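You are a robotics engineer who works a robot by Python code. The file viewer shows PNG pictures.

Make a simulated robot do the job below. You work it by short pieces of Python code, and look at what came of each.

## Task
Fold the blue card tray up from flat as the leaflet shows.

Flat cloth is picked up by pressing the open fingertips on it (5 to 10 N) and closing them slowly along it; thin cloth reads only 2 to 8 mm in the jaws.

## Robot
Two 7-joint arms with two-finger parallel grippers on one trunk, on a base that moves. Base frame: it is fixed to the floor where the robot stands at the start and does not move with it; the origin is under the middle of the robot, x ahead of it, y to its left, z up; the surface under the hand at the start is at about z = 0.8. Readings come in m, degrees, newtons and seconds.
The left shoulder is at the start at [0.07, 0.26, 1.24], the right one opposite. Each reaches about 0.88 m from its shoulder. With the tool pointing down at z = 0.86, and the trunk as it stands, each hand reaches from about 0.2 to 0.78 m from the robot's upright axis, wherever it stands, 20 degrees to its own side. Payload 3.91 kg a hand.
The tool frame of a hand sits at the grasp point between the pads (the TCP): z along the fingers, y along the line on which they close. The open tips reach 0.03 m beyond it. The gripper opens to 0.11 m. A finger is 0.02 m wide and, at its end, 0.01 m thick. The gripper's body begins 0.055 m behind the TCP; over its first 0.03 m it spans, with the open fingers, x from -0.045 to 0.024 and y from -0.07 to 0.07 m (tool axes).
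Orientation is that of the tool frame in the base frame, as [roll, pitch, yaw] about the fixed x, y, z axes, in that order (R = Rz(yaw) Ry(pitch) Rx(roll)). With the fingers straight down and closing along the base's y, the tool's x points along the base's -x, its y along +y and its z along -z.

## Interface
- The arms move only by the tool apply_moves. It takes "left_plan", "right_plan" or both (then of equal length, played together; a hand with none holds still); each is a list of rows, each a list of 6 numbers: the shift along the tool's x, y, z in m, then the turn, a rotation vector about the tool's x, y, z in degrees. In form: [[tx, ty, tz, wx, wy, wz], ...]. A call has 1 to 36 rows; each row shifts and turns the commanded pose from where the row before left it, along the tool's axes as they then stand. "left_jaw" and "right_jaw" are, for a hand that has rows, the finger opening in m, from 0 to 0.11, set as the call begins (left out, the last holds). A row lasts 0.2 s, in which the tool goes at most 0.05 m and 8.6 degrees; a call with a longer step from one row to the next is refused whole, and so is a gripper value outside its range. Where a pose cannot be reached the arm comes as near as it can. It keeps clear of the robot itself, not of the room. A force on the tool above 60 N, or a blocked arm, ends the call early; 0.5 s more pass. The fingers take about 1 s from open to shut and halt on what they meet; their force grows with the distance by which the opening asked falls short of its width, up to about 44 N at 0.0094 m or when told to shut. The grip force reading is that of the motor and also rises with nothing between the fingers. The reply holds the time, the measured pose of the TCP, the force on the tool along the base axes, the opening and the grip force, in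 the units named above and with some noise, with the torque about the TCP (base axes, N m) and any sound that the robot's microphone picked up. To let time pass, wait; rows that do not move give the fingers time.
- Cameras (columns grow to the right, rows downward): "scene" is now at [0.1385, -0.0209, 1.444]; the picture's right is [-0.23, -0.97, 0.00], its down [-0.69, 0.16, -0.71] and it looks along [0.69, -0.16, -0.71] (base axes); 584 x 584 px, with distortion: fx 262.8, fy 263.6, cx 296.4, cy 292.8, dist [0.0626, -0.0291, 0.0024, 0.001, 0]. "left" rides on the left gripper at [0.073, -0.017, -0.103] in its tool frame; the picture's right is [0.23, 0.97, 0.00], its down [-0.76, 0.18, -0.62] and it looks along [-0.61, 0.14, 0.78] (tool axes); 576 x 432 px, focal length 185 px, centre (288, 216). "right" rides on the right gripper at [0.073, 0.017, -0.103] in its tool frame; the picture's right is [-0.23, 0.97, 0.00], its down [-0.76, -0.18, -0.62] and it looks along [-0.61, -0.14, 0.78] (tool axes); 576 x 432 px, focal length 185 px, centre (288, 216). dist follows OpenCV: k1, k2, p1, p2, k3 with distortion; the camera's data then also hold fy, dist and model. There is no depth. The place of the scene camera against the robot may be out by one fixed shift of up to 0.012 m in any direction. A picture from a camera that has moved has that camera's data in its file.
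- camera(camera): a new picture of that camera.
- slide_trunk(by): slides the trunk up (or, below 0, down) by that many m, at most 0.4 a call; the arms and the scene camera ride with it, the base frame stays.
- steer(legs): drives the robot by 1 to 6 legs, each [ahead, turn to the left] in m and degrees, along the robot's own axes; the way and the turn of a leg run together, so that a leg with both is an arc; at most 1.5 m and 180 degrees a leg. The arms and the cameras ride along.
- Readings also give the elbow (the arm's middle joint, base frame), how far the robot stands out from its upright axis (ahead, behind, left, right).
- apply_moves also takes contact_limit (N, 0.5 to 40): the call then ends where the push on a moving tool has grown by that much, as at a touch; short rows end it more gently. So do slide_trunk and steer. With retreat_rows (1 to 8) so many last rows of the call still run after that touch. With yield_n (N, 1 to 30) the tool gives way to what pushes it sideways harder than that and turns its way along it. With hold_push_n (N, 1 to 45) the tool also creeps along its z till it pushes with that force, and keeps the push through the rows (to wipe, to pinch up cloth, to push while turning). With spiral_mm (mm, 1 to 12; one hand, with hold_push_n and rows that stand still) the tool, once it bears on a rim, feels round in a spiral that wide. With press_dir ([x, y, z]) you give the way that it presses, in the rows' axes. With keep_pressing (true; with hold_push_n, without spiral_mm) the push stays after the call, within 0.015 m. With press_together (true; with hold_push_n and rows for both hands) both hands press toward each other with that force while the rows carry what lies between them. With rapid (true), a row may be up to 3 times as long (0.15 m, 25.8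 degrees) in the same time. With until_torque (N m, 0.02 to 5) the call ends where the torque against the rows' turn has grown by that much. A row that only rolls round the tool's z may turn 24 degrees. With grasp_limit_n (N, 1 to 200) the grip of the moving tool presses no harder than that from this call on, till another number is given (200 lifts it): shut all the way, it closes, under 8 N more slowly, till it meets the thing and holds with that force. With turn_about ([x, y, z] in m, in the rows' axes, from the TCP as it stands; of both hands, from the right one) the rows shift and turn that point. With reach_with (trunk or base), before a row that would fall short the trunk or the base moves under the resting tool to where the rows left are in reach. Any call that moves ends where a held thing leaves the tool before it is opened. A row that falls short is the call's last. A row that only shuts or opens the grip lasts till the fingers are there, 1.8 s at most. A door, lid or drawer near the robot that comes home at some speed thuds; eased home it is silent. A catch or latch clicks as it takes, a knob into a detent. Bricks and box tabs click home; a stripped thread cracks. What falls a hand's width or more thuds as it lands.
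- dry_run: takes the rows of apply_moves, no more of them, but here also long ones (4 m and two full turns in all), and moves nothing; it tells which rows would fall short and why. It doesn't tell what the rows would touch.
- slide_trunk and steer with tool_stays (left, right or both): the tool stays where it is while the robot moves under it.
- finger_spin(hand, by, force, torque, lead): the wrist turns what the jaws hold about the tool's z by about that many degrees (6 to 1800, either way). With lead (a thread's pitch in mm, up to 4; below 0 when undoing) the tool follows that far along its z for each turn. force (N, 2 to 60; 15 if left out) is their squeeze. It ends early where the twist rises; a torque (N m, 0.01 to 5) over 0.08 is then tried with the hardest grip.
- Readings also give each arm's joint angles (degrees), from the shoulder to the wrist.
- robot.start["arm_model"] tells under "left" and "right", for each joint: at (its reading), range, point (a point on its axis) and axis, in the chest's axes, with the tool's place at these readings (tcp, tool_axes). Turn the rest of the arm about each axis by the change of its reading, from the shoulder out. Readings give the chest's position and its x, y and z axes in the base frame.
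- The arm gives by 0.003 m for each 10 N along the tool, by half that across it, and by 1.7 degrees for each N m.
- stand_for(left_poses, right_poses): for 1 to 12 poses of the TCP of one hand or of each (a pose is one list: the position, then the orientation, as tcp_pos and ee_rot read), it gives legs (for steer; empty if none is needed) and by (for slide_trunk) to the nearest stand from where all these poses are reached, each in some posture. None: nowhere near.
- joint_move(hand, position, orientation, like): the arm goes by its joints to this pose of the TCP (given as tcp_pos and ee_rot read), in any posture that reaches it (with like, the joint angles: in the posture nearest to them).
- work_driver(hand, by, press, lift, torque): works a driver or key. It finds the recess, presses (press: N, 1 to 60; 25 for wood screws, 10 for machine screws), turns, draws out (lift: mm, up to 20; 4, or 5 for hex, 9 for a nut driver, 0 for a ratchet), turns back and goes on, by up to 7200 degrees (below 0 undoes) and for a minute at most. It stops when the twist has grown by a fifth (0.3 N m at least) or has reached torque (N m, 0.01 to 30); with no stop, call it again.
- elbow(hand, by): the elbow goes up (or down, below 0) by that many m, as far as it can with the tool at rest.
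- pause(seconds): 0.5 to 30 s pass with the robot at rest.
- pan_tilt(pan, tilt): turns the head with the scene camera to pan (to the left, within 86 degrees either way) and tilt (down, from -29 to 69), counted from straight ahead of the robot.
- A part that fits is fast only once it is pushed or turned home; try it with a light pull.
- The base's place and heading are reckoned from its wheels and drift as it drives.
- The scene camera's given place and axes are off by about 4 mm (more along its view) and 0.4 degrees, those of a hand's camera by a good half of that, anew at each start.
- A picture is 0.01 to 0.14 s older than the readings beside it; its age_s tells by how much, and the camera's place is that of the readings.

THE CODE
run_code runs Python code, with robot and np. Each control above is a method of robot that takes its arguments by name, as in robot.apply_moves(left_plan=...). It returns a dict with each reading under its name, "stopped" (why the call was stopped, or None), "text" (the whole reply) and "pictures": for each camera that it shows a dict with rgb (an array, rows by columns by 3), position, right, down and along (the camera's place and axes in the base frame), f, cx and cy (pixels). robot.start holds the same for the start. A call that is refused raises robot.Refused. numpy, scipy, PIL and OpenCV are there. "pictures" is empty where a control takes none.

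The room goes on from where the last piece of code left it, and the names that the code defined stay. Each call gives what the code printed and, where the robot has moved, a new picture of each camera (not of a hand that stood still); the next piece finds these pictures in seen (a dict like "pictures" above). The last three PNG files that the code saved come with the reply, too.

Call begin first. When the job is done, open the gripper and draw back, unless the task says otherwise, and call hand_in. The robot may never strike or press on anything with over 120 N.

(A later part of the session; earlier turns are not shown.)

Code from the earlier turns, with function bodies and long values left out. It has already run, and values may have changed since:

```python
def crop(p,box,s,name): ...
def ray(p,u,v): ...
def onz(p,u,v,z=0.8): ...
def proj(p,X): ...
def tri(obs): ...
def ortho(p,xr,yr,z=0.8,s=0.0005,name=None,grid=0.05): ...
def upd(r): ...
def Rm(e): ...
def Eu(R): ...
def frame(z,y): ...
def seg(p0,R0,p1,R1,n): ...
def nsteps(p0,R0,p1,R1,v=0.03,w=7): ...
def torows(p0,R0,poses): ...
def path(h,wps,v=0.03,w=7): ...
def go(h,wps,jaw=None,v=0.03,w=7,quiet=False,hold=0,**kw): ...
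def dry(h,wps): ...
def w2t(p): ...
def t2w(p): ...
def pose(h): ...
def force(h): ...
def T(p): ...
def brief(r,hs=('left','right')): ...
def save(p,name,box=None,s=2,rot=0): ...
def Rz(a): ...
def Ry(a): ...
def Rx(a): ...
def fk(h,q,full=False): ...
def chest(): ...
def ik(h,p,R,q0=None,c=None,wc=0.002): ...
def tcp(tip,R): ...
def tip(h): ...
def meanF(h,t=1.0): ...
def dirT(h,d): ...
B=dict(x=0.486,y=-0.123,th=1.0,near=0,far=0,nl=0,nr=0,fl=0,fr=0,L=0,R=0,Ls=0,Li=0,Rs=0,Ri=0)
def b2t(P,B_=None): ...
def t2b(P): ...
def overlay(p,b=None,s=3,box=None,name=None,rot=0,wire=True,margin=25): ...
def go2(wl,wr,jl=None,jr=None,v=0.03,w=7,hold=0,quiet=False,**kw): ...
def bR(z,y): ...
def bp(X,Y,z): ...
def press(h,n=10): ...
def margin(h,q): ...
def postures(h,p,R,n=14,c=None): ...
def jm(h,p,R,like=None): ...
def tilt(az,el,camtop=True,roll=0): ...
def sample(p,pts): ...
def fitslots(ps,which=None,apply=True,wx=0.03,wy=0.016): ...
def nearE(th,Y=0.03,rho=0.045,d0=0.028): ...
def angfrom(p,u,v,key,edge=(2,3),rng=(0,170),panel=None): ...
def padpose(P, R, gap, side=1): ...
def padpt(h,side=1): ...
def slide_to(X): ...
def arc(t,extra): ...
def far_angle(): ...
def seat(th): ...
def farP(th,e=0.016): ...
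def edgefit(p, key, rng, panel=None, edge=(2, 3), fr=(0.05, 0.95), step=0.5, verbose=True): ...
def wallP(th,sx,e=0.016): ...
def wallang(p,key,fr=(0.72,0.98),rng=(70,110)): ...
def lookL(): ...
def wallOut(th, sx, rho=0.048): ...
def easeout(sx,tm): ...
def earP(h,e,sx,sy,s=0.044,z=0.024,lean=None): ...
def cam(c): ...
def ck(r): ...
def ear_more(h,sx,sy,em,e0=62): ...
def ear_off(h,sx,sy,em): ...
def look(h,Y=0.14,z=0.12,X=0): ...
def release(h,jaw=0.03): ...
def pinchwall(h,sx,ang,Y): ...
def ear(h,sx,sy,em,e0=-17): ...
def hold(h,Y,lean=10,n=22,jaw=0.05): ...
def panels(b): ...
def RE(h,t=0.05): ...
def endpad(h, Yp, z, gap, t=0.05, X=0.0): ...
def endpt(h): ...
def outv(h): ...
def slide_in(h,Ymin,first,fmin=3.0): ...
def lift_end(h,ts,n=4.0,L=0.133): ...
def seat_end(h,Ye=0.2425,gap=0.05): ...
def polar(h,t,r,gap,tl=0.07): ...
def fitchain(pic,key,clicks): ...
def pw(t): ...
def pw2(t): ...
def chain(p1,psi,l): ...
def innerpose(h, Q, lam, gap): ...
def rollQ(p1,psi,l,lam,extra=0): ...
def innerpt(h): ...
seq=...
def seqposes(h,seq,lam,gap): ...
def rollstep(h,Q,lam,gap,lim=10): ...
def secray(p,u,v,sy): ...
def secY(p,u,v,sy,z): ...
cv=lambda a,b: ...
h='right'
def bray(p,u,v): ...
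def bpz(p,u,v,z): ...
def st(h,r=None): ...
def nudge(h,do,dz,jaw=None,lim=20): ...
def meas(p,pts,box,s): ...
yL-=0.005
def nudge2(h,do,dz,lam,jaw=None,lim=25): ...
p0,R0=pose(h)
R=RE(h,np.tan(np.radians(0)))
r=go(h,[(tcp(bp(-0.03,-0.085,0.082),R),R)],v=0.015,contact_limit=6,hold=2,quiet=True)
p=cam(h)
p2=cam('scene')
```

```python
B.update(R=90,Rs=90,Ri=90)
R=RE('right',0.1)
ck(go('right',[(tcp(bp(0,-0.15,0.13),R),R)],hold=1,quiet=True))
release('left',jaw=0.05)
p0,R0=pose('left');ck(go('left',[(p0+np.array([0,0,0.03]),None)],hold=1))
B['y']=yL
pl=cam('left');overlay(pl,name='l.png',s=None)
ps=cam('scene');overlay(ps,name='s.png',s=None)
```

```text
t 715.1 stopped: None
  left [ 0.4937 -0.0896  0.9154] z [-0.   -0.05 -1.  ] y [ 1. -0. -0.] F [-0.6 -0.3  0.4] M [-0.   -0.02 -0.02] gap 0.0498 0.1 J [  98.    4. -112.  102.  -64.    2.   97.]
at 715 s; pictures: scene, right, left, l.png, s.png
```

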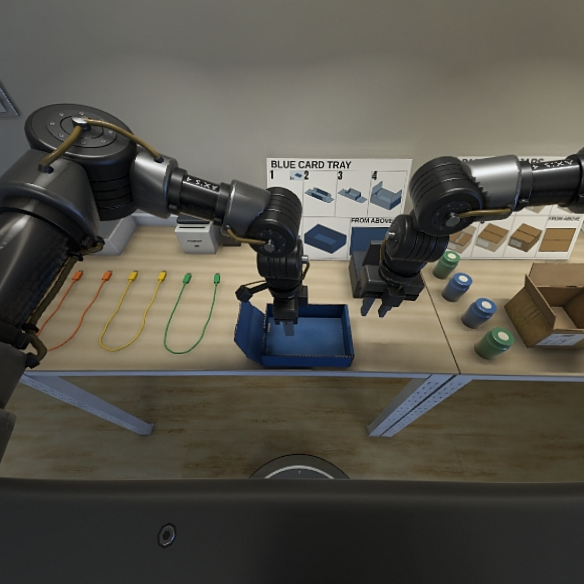

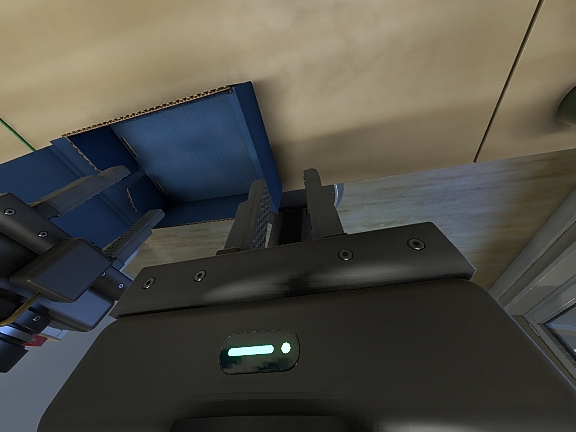

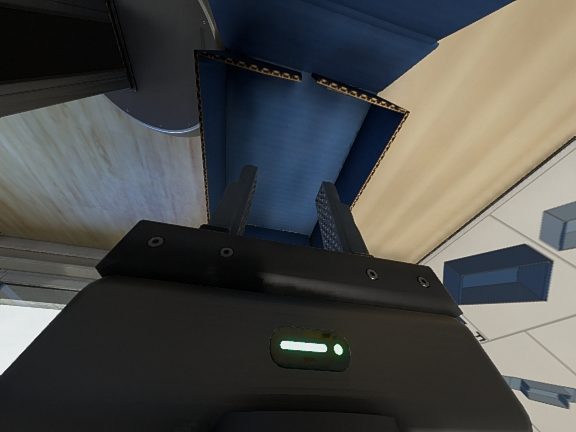

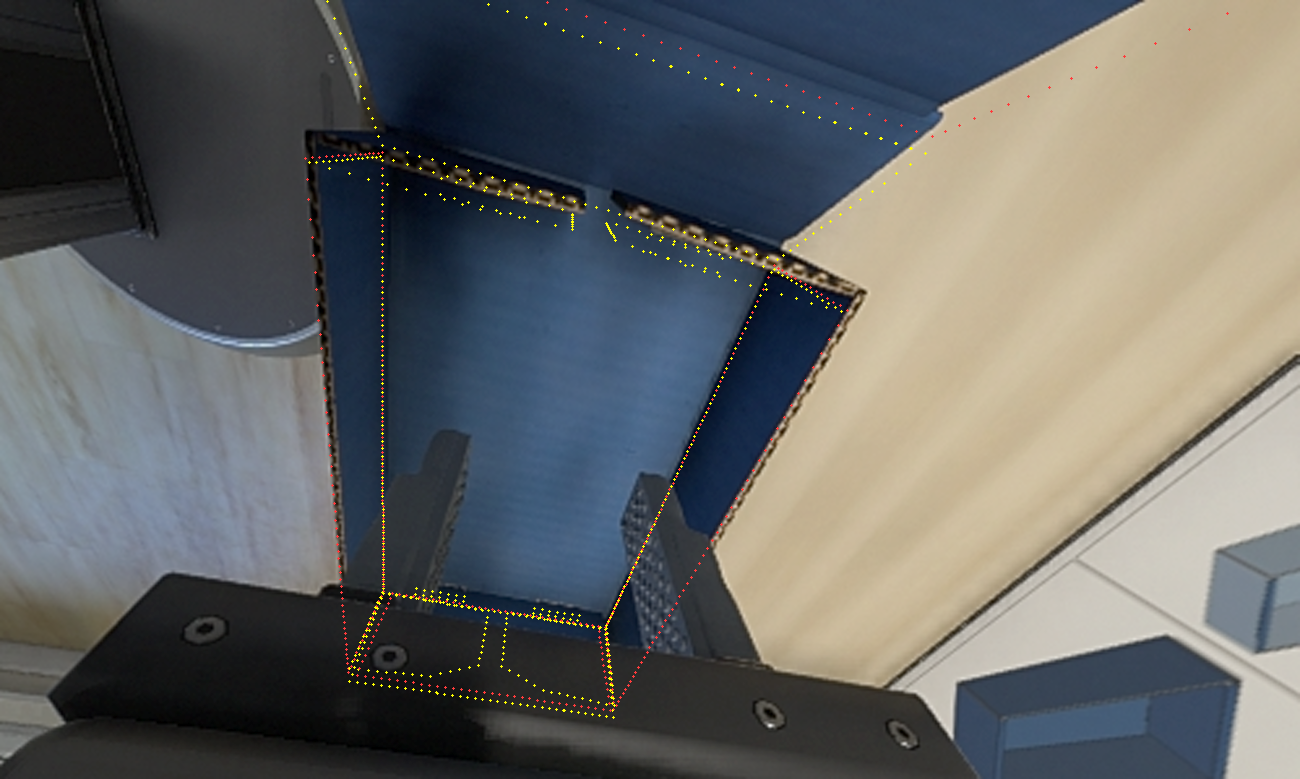

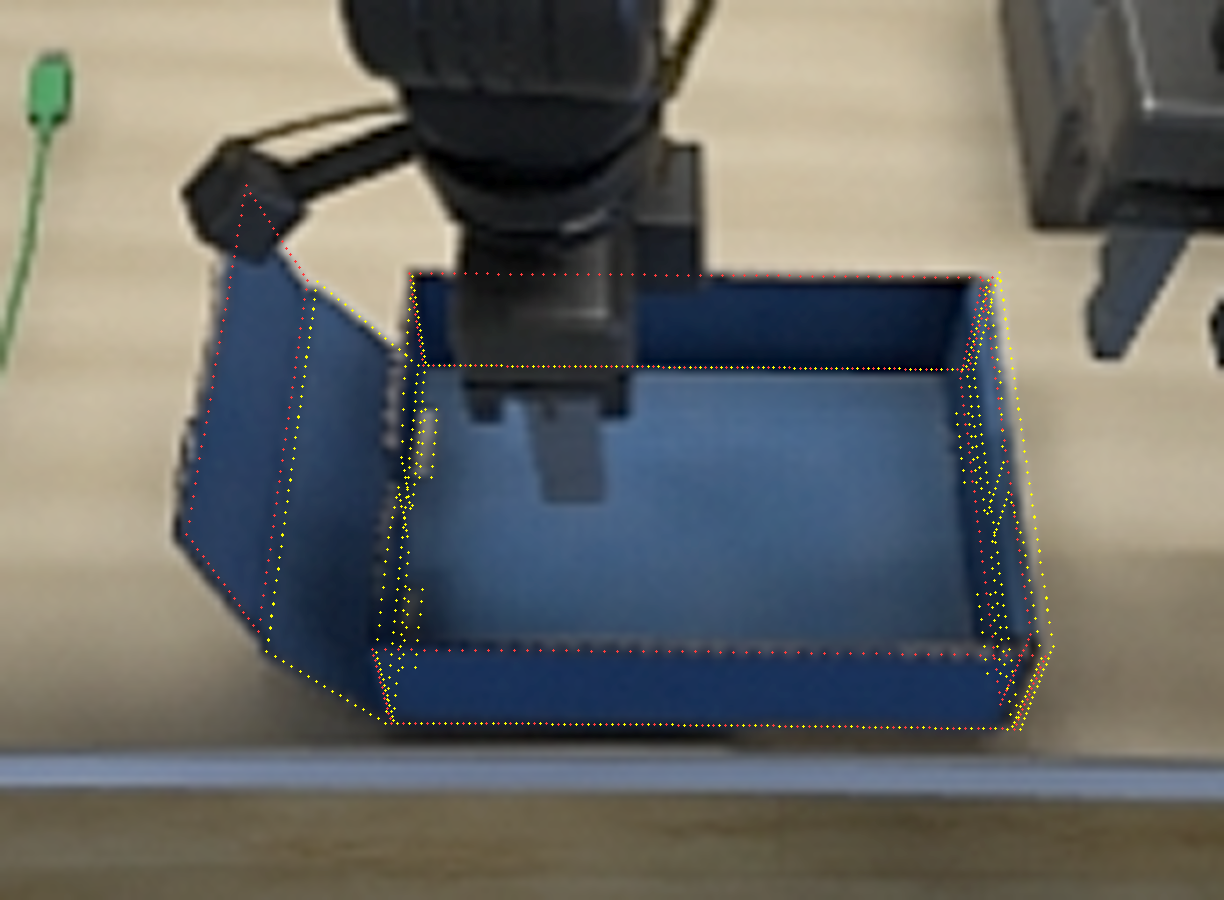

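```python
B['y']=yL=-0.132
h='left';R=RE(h,0.0)
p0,R0=pose(h)
wps=[(p0+np.array([0,0,0.07]),None),(tcp(bp(0,0.13,0.155),R),R)]
print(dry(h,wps))
ck(go(h,wps,jaw=0.06,hold=2))
hold('right',-0.035,lean=8,n=28)
pl=cam('left');overlay(pl,name='l.png',s=None);save(pl,'l2.png')
```

```text
Traceback (most recent call last):
  File "code106", line 5, in <module>
    print(dry(h,wps))
          ~~~^^^^^^^
  File "code3", line 49, in dry
    rows=torows(p0,R0,[(np.array(p,float),R) for p,R in wps])
  File "code3", line 22, in torows
    rows.append(list(R0.T@(p-p0))+list(Rot.from_matrix(R0.T@R).as_rotvec(degrees=True)))
                                                       ~~~~^~
ValueError: matmul: Input operand 1 does not have enough dimensions (has 0, gufunc core with signature (n?,k),(k,m?)->(n?,m?) requires 1)
at 715 s; pictures: none, as the robot has not moved
```

```python
wps=[(p0+np.array([0,0,0.07]),R0),(tcp(bp(0,0.13,0.155),R),R)]
print(dry(h,wps))
ck(go(h,wps,jaw=0.06,hold=2))
hold('right',-0.035,lean=8,n=28)
pl=cam('left');overlay(pl,name='l.png',s=None);save(pl,'l2.png')
```

```text
every row is in reach
None
t 718.9 stopped: None
  left [ 0.4931 -0.0026  0.9862] z [ 0. -0. -1.] y [ 0. -1.  0.] F [-0.1 -0.3 -0.1] M [-0.03 -0.02 -0.02] gap 0.0599 0.1 J [ 111.   14. -119.  114.  -61.   10.    7.]
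t 727.8 stopped: None
  right [ 0.4958 -0.1713  0.8334] z [ 0.    0.14 -0.99] y [-1.   -0.01 -0.  ] F [-1.7 -2.7 25.6] M [-0.24  0.21  0.  ] gap 0.05 0.3 J [  82.   12. -107.   98.  -65.  -10.   84.]
at 728 s; pictures: scene, right, left, l.png, l2.png
```

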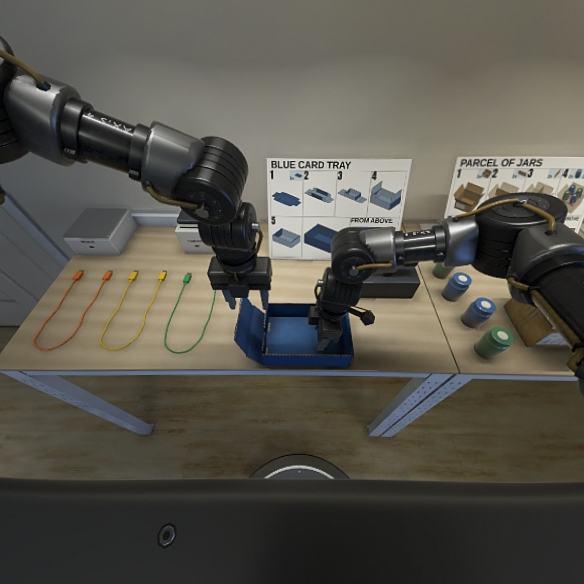

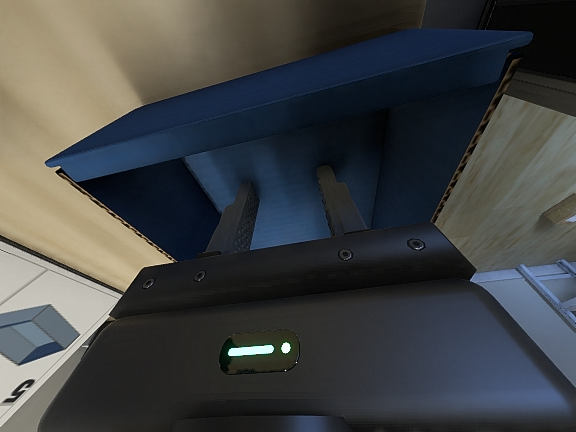

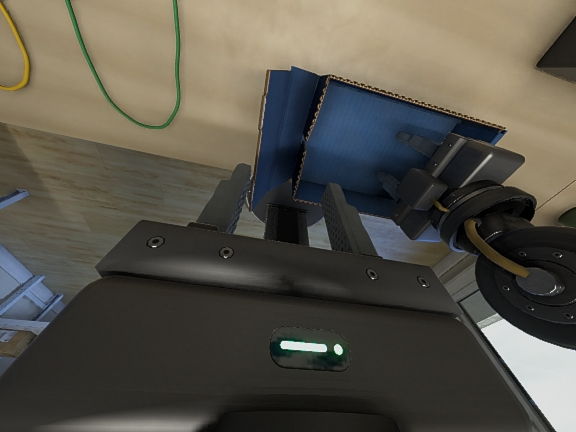

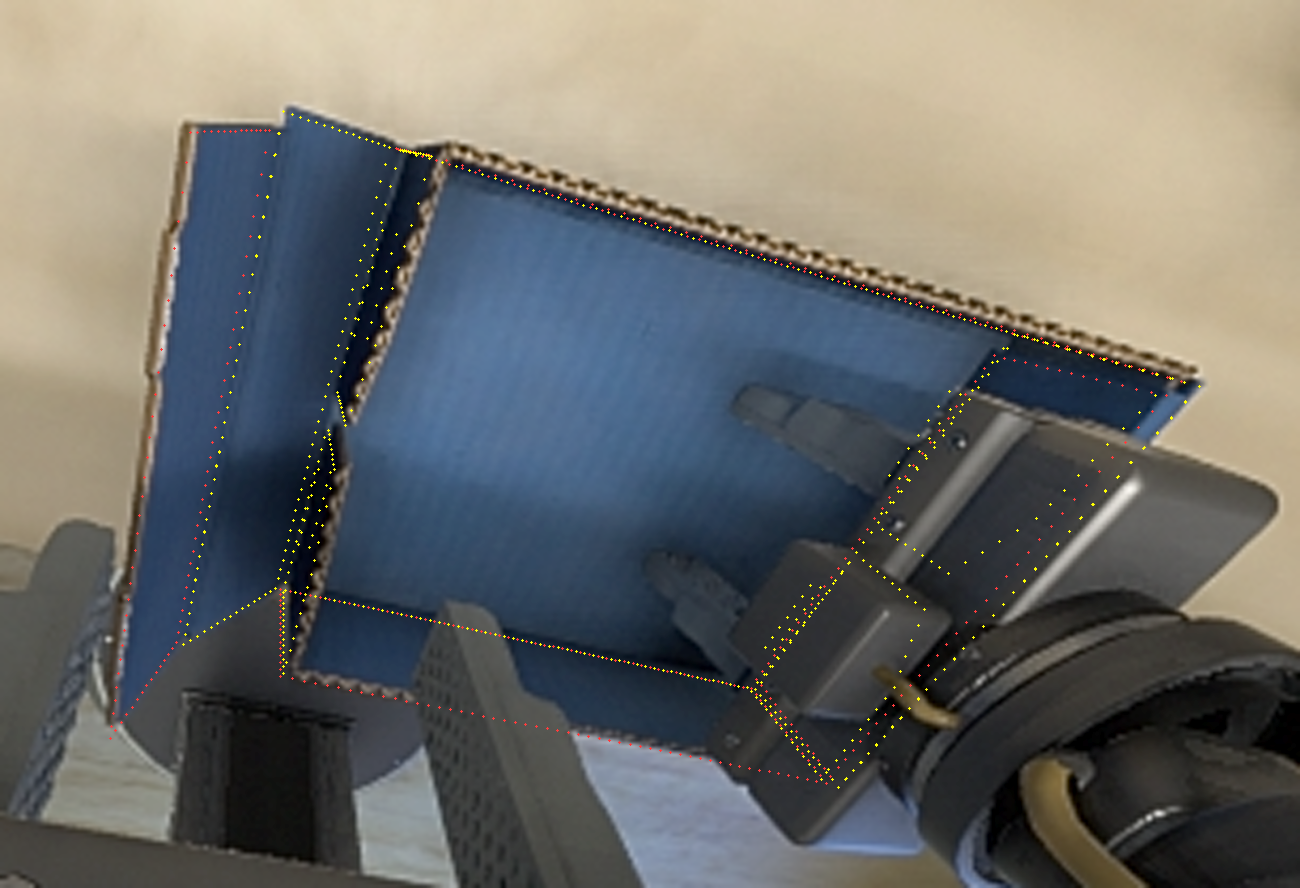

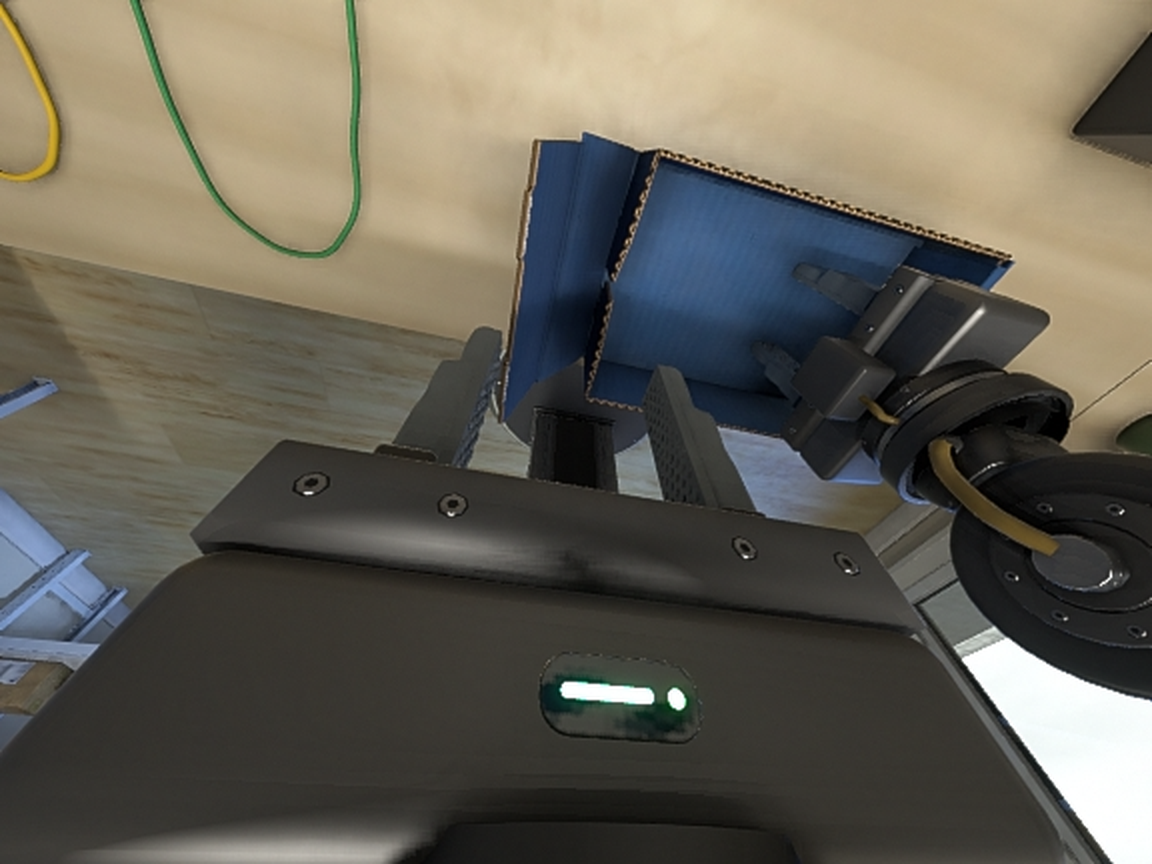

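```python
G=0.060;LAM=16;W=seqposes(h,seq,LAM,G)
for s_ in seq: print(s_,rollQ(*s_[:3],LAM,s_[3]).round(4))
up=np.array([0,0,0.055])
dry(h,[(W[0][0]+up,W[0][1])]+W+[innerpose(h,(0.063,0.052),12,0.056),innerpose(h,(0.08,0.029),4,0.037),innerpose(h,(0.084,0.012),0,0.035)])
ck(go(h,[(W[0][0]+up,W[0][1])],jaw=G,hold=1,quiet=True));st(h)
r=go(h,[W[0]],v=0.01,contact_limit=3,hold=1,quiet=True);st(h,r)
pl=cam('left');overlay(pl,name='l.png',s=None)
```

```text
(60, 18, 0.04, 0.012) [0.1756 0.098 ]
(60, 18, 0.04, 0) [0.1639 0.1005]
(70, 24, 0.04, 0) [0.1408 0.1082]
(80, 30, 0.04, 0) [0.1165 0.1103]
(90, 38, 0.04, 0) [0.0909 0.1057]
(90, 50, 0.041, 0) [0.0823 0.1002]
(90, 62, 0.043, 0) [0.0741 0.0932]
(90, 74, 0.045, 0) [0.0675 0.0843]
(90, 86, 0.047, 0) [0.0632 0.0758]
(90, 98, 0.048, 0) [0.0614 0.0663]
every row is in reach
   inner [0.003  0.1767 0.1532] outer [0.0031 0.2343 0.1367]
t 732.2 stopped: None
  left [0.4938 0.0804 0.9182] z [-0.   -0.27 -0.96] y [ 0.   -0.96  0.27] F [0.6 0.4 0.7] M [-0.03  0.02  0.02] gap 0.0599 0.1 J [ 101.   36. -122.  115.  -48.    2.  -15.]
   inner [0.     0.1754 0.0971] outer [-0.0001  0.233   0.0806]
at 732 s; pictures: scene, left, l.png
```

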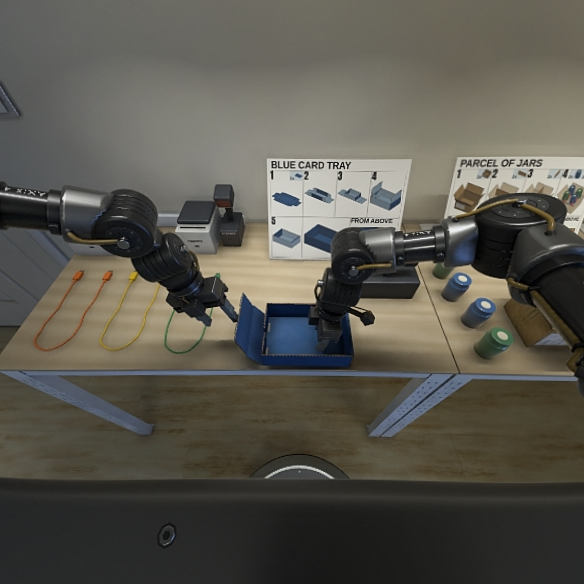

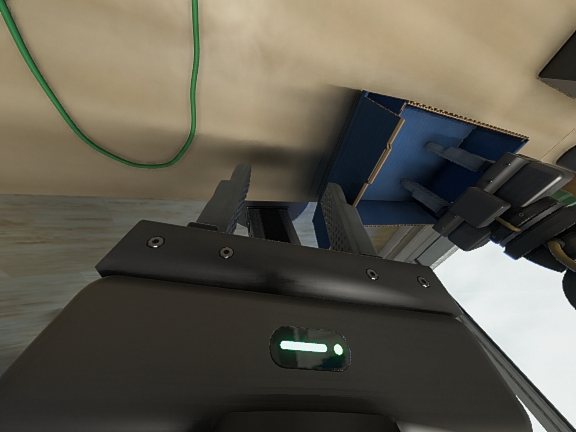

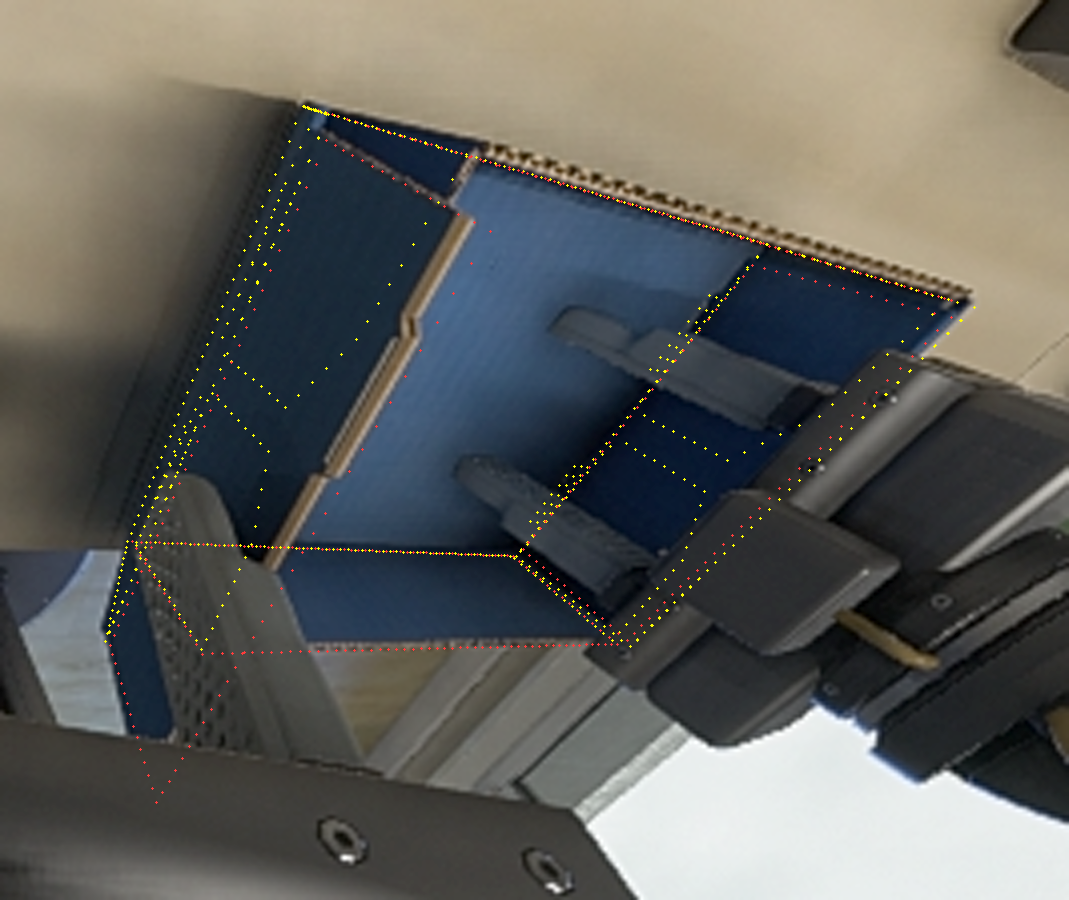

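```python
r=go(h,W[1:5],v=0.005,contact_limit=8,hold=1,quiet=True);st(h,r);ck(r)
pl=cam('left');save(pl,'l1.png',box=(180,40,460,260),s=4)
r=go(h,W[5:8],v=0.005,contact_limit=8,hold=1,quiet=True);st(h,r)
pl=cam('left');save(pl,'l2.png',box=(180,40,460,260),s=4)
```

```text
t 736.4 stopped: None
  left [ 0.4937 -0.0038  0.9272] z [-0.   -0.27 -0.96] y [ 0.01 -0.96  0.27] F [-1.1  1.7 -0.7] M [0.02 0.03 0.  ] gap 0.0598 0.0 J [ 101.   25. -118.  114.  -49.    1.   -4.]
   inner [-0.0003  0.0912  0.106 ] outer [-0.0005  0.1488  0.0897]
t 738.6 stopped: None
  left [ 0.4934 -0.0287  0.9051] z [ 0.   -0.28 -0.96] y [ 0.   -0.96  0.28] F [-0.9  2.2  1.1] M [-0.02  0.   -0.03] gap 0.0597 0.1 J [  97.   21. -119.  111.  -47.   -2.   -4.]
   inner [-0.0007  0.0662  0.0842] outer [-0.0006  0.1234  0.0674]
at 739 s; pictures: scene, left, l1.png, l2.png
```

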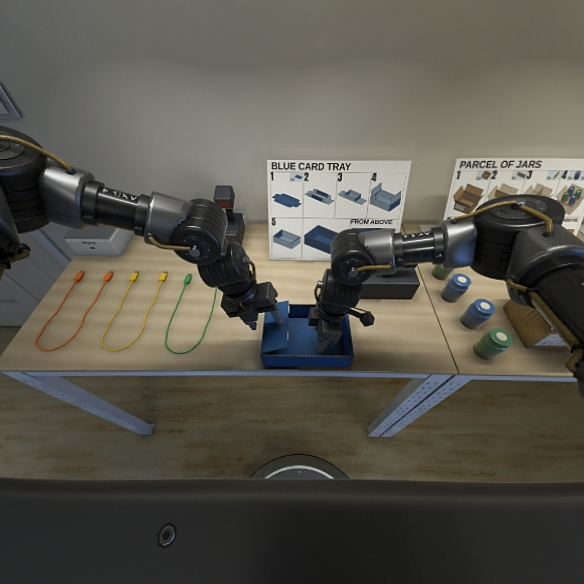

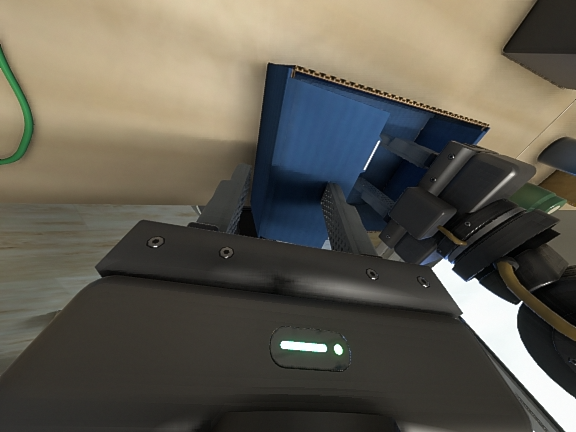

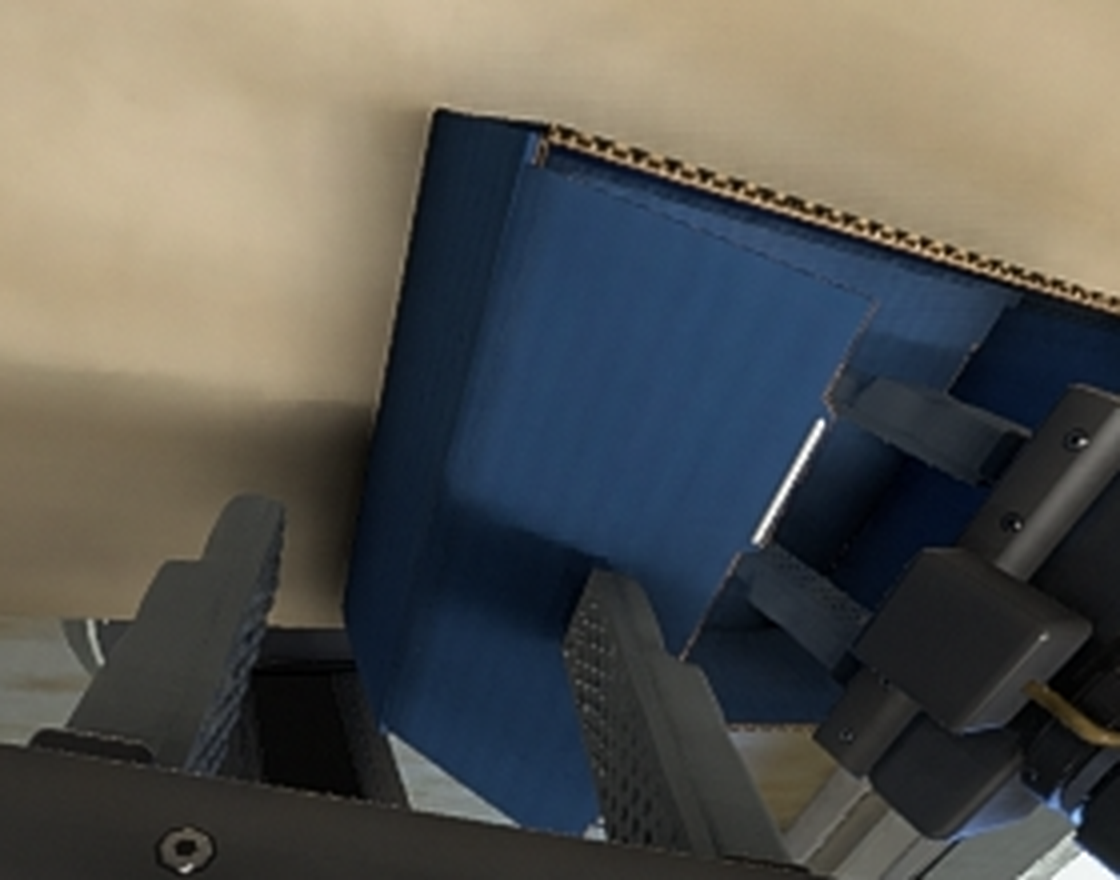

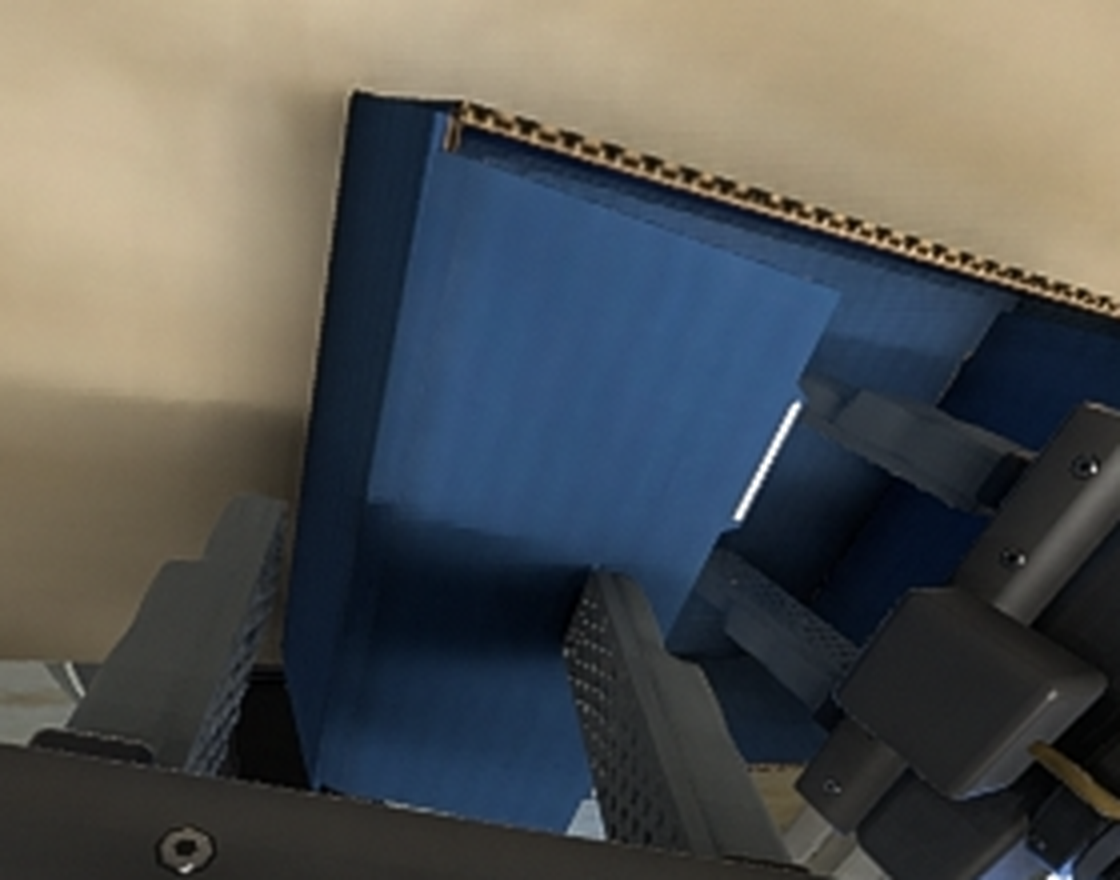

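```python
meas(pl,dict(wbot=(354,90,0.001),wtop=(433,112,0.067),ear=(452,140,0.066)),(180,40),4)
r=go(h,W[8:],v=0.004,contact_limit=8,hold=1,quiet=True);st(h,r);ck(r)
pl=cam('left');save(pl,'l1.png',box=(180,40,460,260),s=4)
rollstep(h,(0.063,0.052),12,0.056)
pl=cam('left');save(pl,'l2.png',box=(180,40,460,260),s=4)
```

```text
wbot [0.0739 0.1089 0.    ]
wtop [0.0738 0.1104 0.066 ]
ear [0.0712 0.1064 0.065 ]
t 740.4 stopped: None
  left [ 0.4942 -0.0322  0.8894] z [-0.   -0.28 -0.96] y [ 0.   -0.96  0.28] F [-0.6  0.1  2.8] M [-0.07  0.02 -0.03] gap 0.0602 0.4 J [  95.   20. -119.  109.  -46.   -3.   -5.]
   inner [-0.0002  0.0626  0.0684] outer [-0.      0.1204  0.0517]
t 743.0 stopped: None
  left [ 0.4943 -0.0374  0.8751] z [ 0.   -0.21 -0.98] y [ 0.01 -0.98  0.21] F [-0.5 -0.6  1.5] M [-0.07  0.04 -0.03] gap 0.0561 0.4 J [  94.   16. -120.  107.  -49.   -4.   -2.]
   inner [0.0003 0.0609 0.0511] outer [0.0001 0.1158 0.0394]
at 743 s; pictures: scene, left, l1.png, l2.png
```

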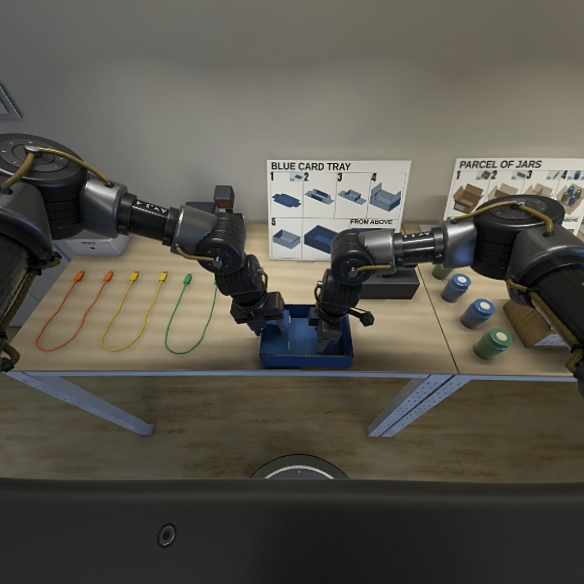

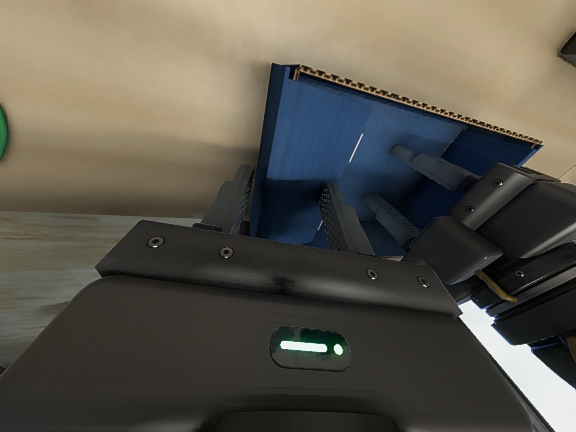

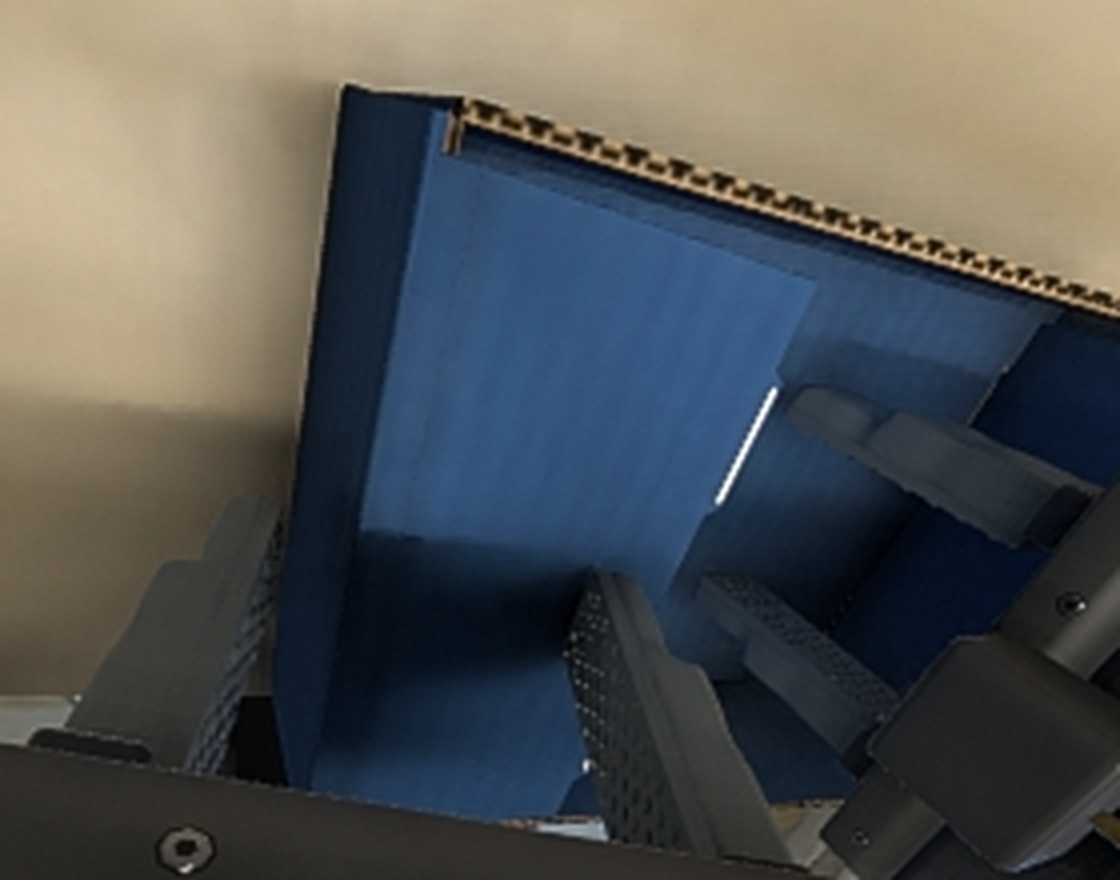

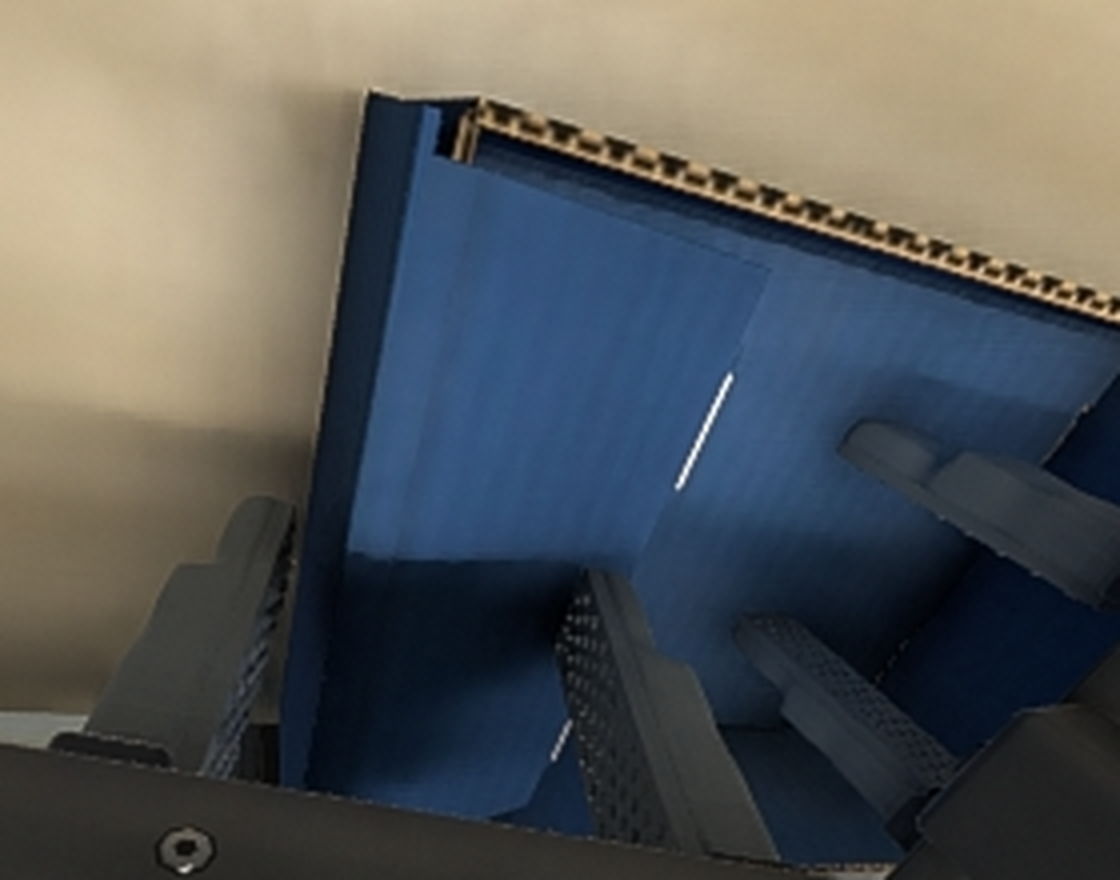

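```python
B['y']=yL=-0.134
rollstep(h,(0.070,0.038),8,0.048)
rollstep(h,(0.078,0.028),4,0.039)
pl=cam('left');save(pl,'l1.png',box=(220,40,400,260),s=4)
rollstep(h,(0.081,0.016),2,0.034)
pl=cam('left');save(pl,'l2.png',box=(220,40,400,260),s=4)
```

```text
t 745.5 stopped: None
  left [ 0.4949 -0.0349  0.8652] z [ 0.   -0.14 -0.99] y [ 0.   -0.99  0.14] F [-0.4 -0.7  1.8] M [-0.07 -0.02  0.01] gap 0.0483 0.9 J [  94.   13. -121.  104.  -52.   -4.   -1.]
   inner [0.0008 0.071  0.0384] outer [0.0008 0.1189 0.0316]
t 747.6 stopped: None
  left [ 0.4943 -0.0358  0.8555] z [ 0.   -0.07 -1.  ] y [ 0.   -1.    0.07] F [-1.3 -0.5  1.7] M [-0.09  0.04 -0.03] gap 0.0391 1.2 J [  93.   10. -122.  103.  -54.   -3.    0.]
   inner [0.     0.0765 0.0265] outer [0.0002 0.1155 0.0237]
t 750.6 stopped: None
  left [ 0.4927 -0.0334  0.8444] z [ 0.   -0.03 -1.  ] y [ 0.   -1.    0.03] F [-0.7 -2.3 -0.2] M [-0.07  0.05 -0.01] gap 0.0345 0.8 J [  92.    8. -123.  101.  -56.   -4.    1.]
   inner [-0.0013  0.0823  0.0145] outer [-0.0013  0.1168  0.0133]
at 751 s; pictures: scene, left, l1.png, l2.png
```

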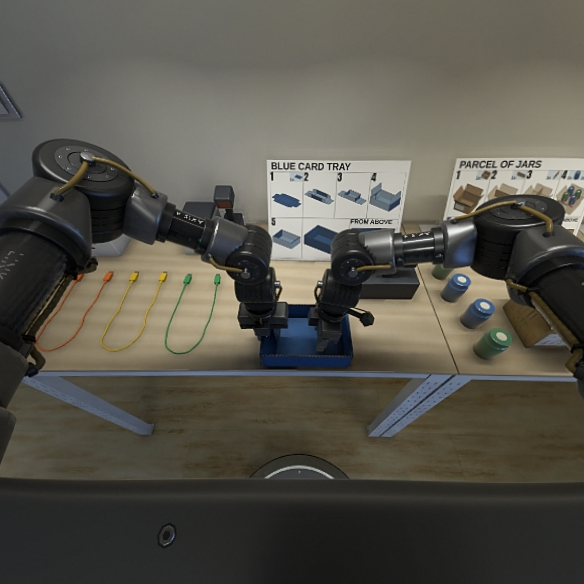

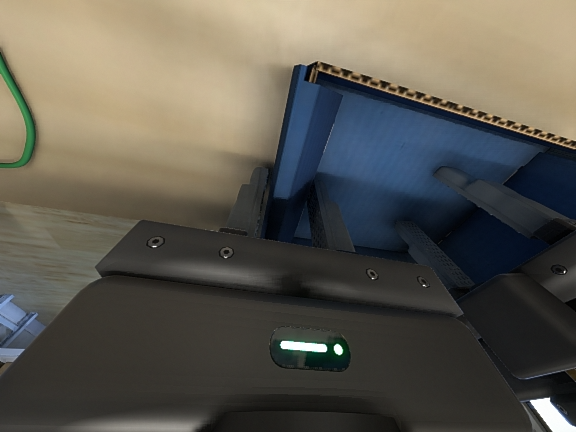

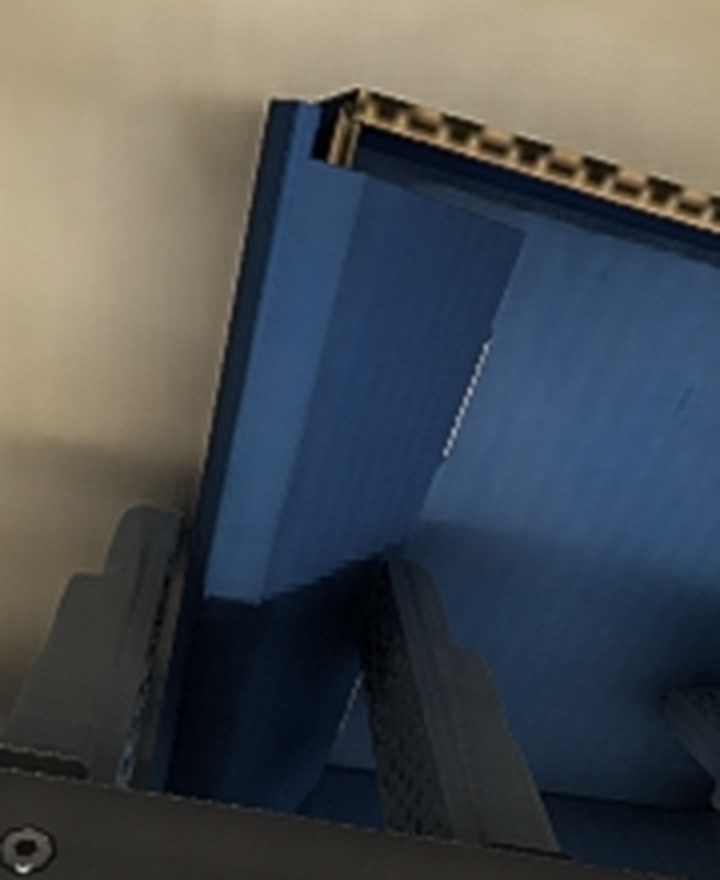

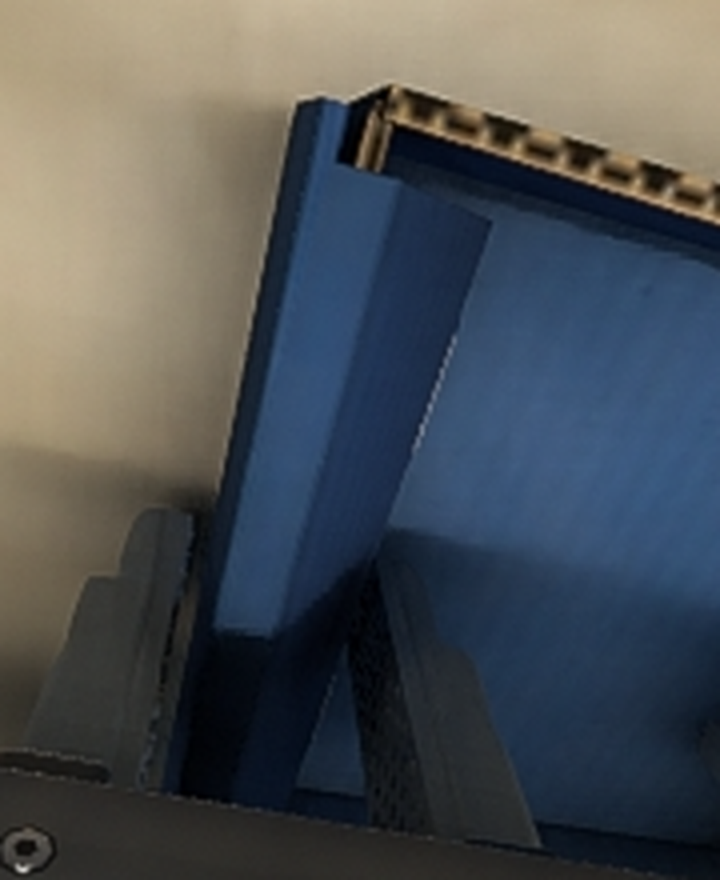

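```python
r=nudge(h,0.0,-0.003)
for do,dz in ((0.003,0.001),(0.003,0.002),(0.0025,0.002),(0.0025,0.002),(0.0025,0.002)):
    r=nudge(h,do,dz)
    if r['stopped'] or abs(force(h)[1])>15:break
pl=cam('left');save(pl,'l2.png',box=(220,40,400,260),s=4);brief(r,('right',))
```

```text
t 751.9 stopped: None
  left [ 0.4928 -0.0337  0.8429] z [ 0.01 -0.03 -1.  ] y [ 0.   -1.    0.03] F [ 1.  -1.3  2.2] M [-0.07  0.02 -0.01] gap 0.0344 0.5 J [  92.    8. -123.  101.  -55.   -4.    1.]
   inner [-0.0012  0.0821  0.013 ] outer [-0.0012  0.1164  0.0118]
t 753.0 stopped: None
  left [ 0.4935 -0.0297  0.8429] z [ 0.01 -0.03 -1.  ] y [ 0.   -1.    0.03] F [-0.3 -1.8 -0.5] M [-0.07  0.03 -0.01] gap 0.0348 1.2 J [  92.    9. -123.  101.  -55.   -4.    0.]
   inner [-0.0005  0.0859  0.013 ] outer [-0.0005  0.1207  0.0118]
t 754.2 stopped: None
  left [ 0.4939 -0.0284  0.8479] z [ 0.   -0.04 -1.  ] y [ 0.   -1.    0.04] F [ 0.1 -2.7 -0.2] M [-0.07  0.02 -0.05] gap 0.0348 1.2 J [  93.    9. -123.  102.  -56.   -4.    0.]
   inner [-0.0002  0.0872  0.0181] outer [-0.0002  0.1219  0.0168]
t 755.5 stopped: None
  left [ 0.493  -0.0277  0.8489] z [ 0.   -0.04 -1.  ] y [ 0.   -1.    0.04] F [-0.5 -4.1 -1.1] M [-0.15 -0.01  0.06] gap 0.0347 2.2 J [  93.    9. -123.  102.  -56.   -4.    0.]
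   inner [-0.001   0.0879  0.0191] outer [-0.001   0.1225  0.0178]
t 756.6 stopped: None
  left [ 0.4929 -0.025   0.8499] z [ 0.01 -0.04 -1.  ] y [-0.   -1.    0.04] F [ 0.3 -7.4 -1.4] M [-0.2  -0.01 -0.01] gap 0.0351 3.8 J [  93.   10. -124.  102.  -54.   -4.    0.]
   inner [-0.0011  0.0902  0.0202] outer [-0.001   0.1252  0.0187]
t 757.8 stopped: stopped in row 4 (right hand): the force on the tool passed its limit at 95 N (the readings are from after the stop); the commanded pose is now the measured one
  left [ 0.4954 -0.0217  0.8507] z [ 0.   -0.05 -1.  ] y [ 0.   -1.    0.05] F [ 0.4 -1.5 -0.6] M [-0.04 -0.   -0.01] gap 0.0346 0.9 J [  93.   10. -124.  103.  -54.   -4.    0.]
   inner [0.0013 0.0937 0.021 ] outer [0.0013 0.1282 0.0194]
t 757.8 stopped: stopped in row 4 (right hand): the force on the tool passed its limit at 95 N (the readings are from after the stop); the commanded pose is now the measured one
  right [ 0.498  -0.1684  0.8348] z [-0.    0.14 -0.99] y [-1.   -0.01  0.  ] F [-0.4 -0.3  3.1] M [-0.03  0.05 -0.01] gap 0.0499 0.1 J [  81.   12. -107.   97.  -64.  -10.   83.]
at 758 s; hardest force stop 95 N; pictures: scene, left, l2.png
```

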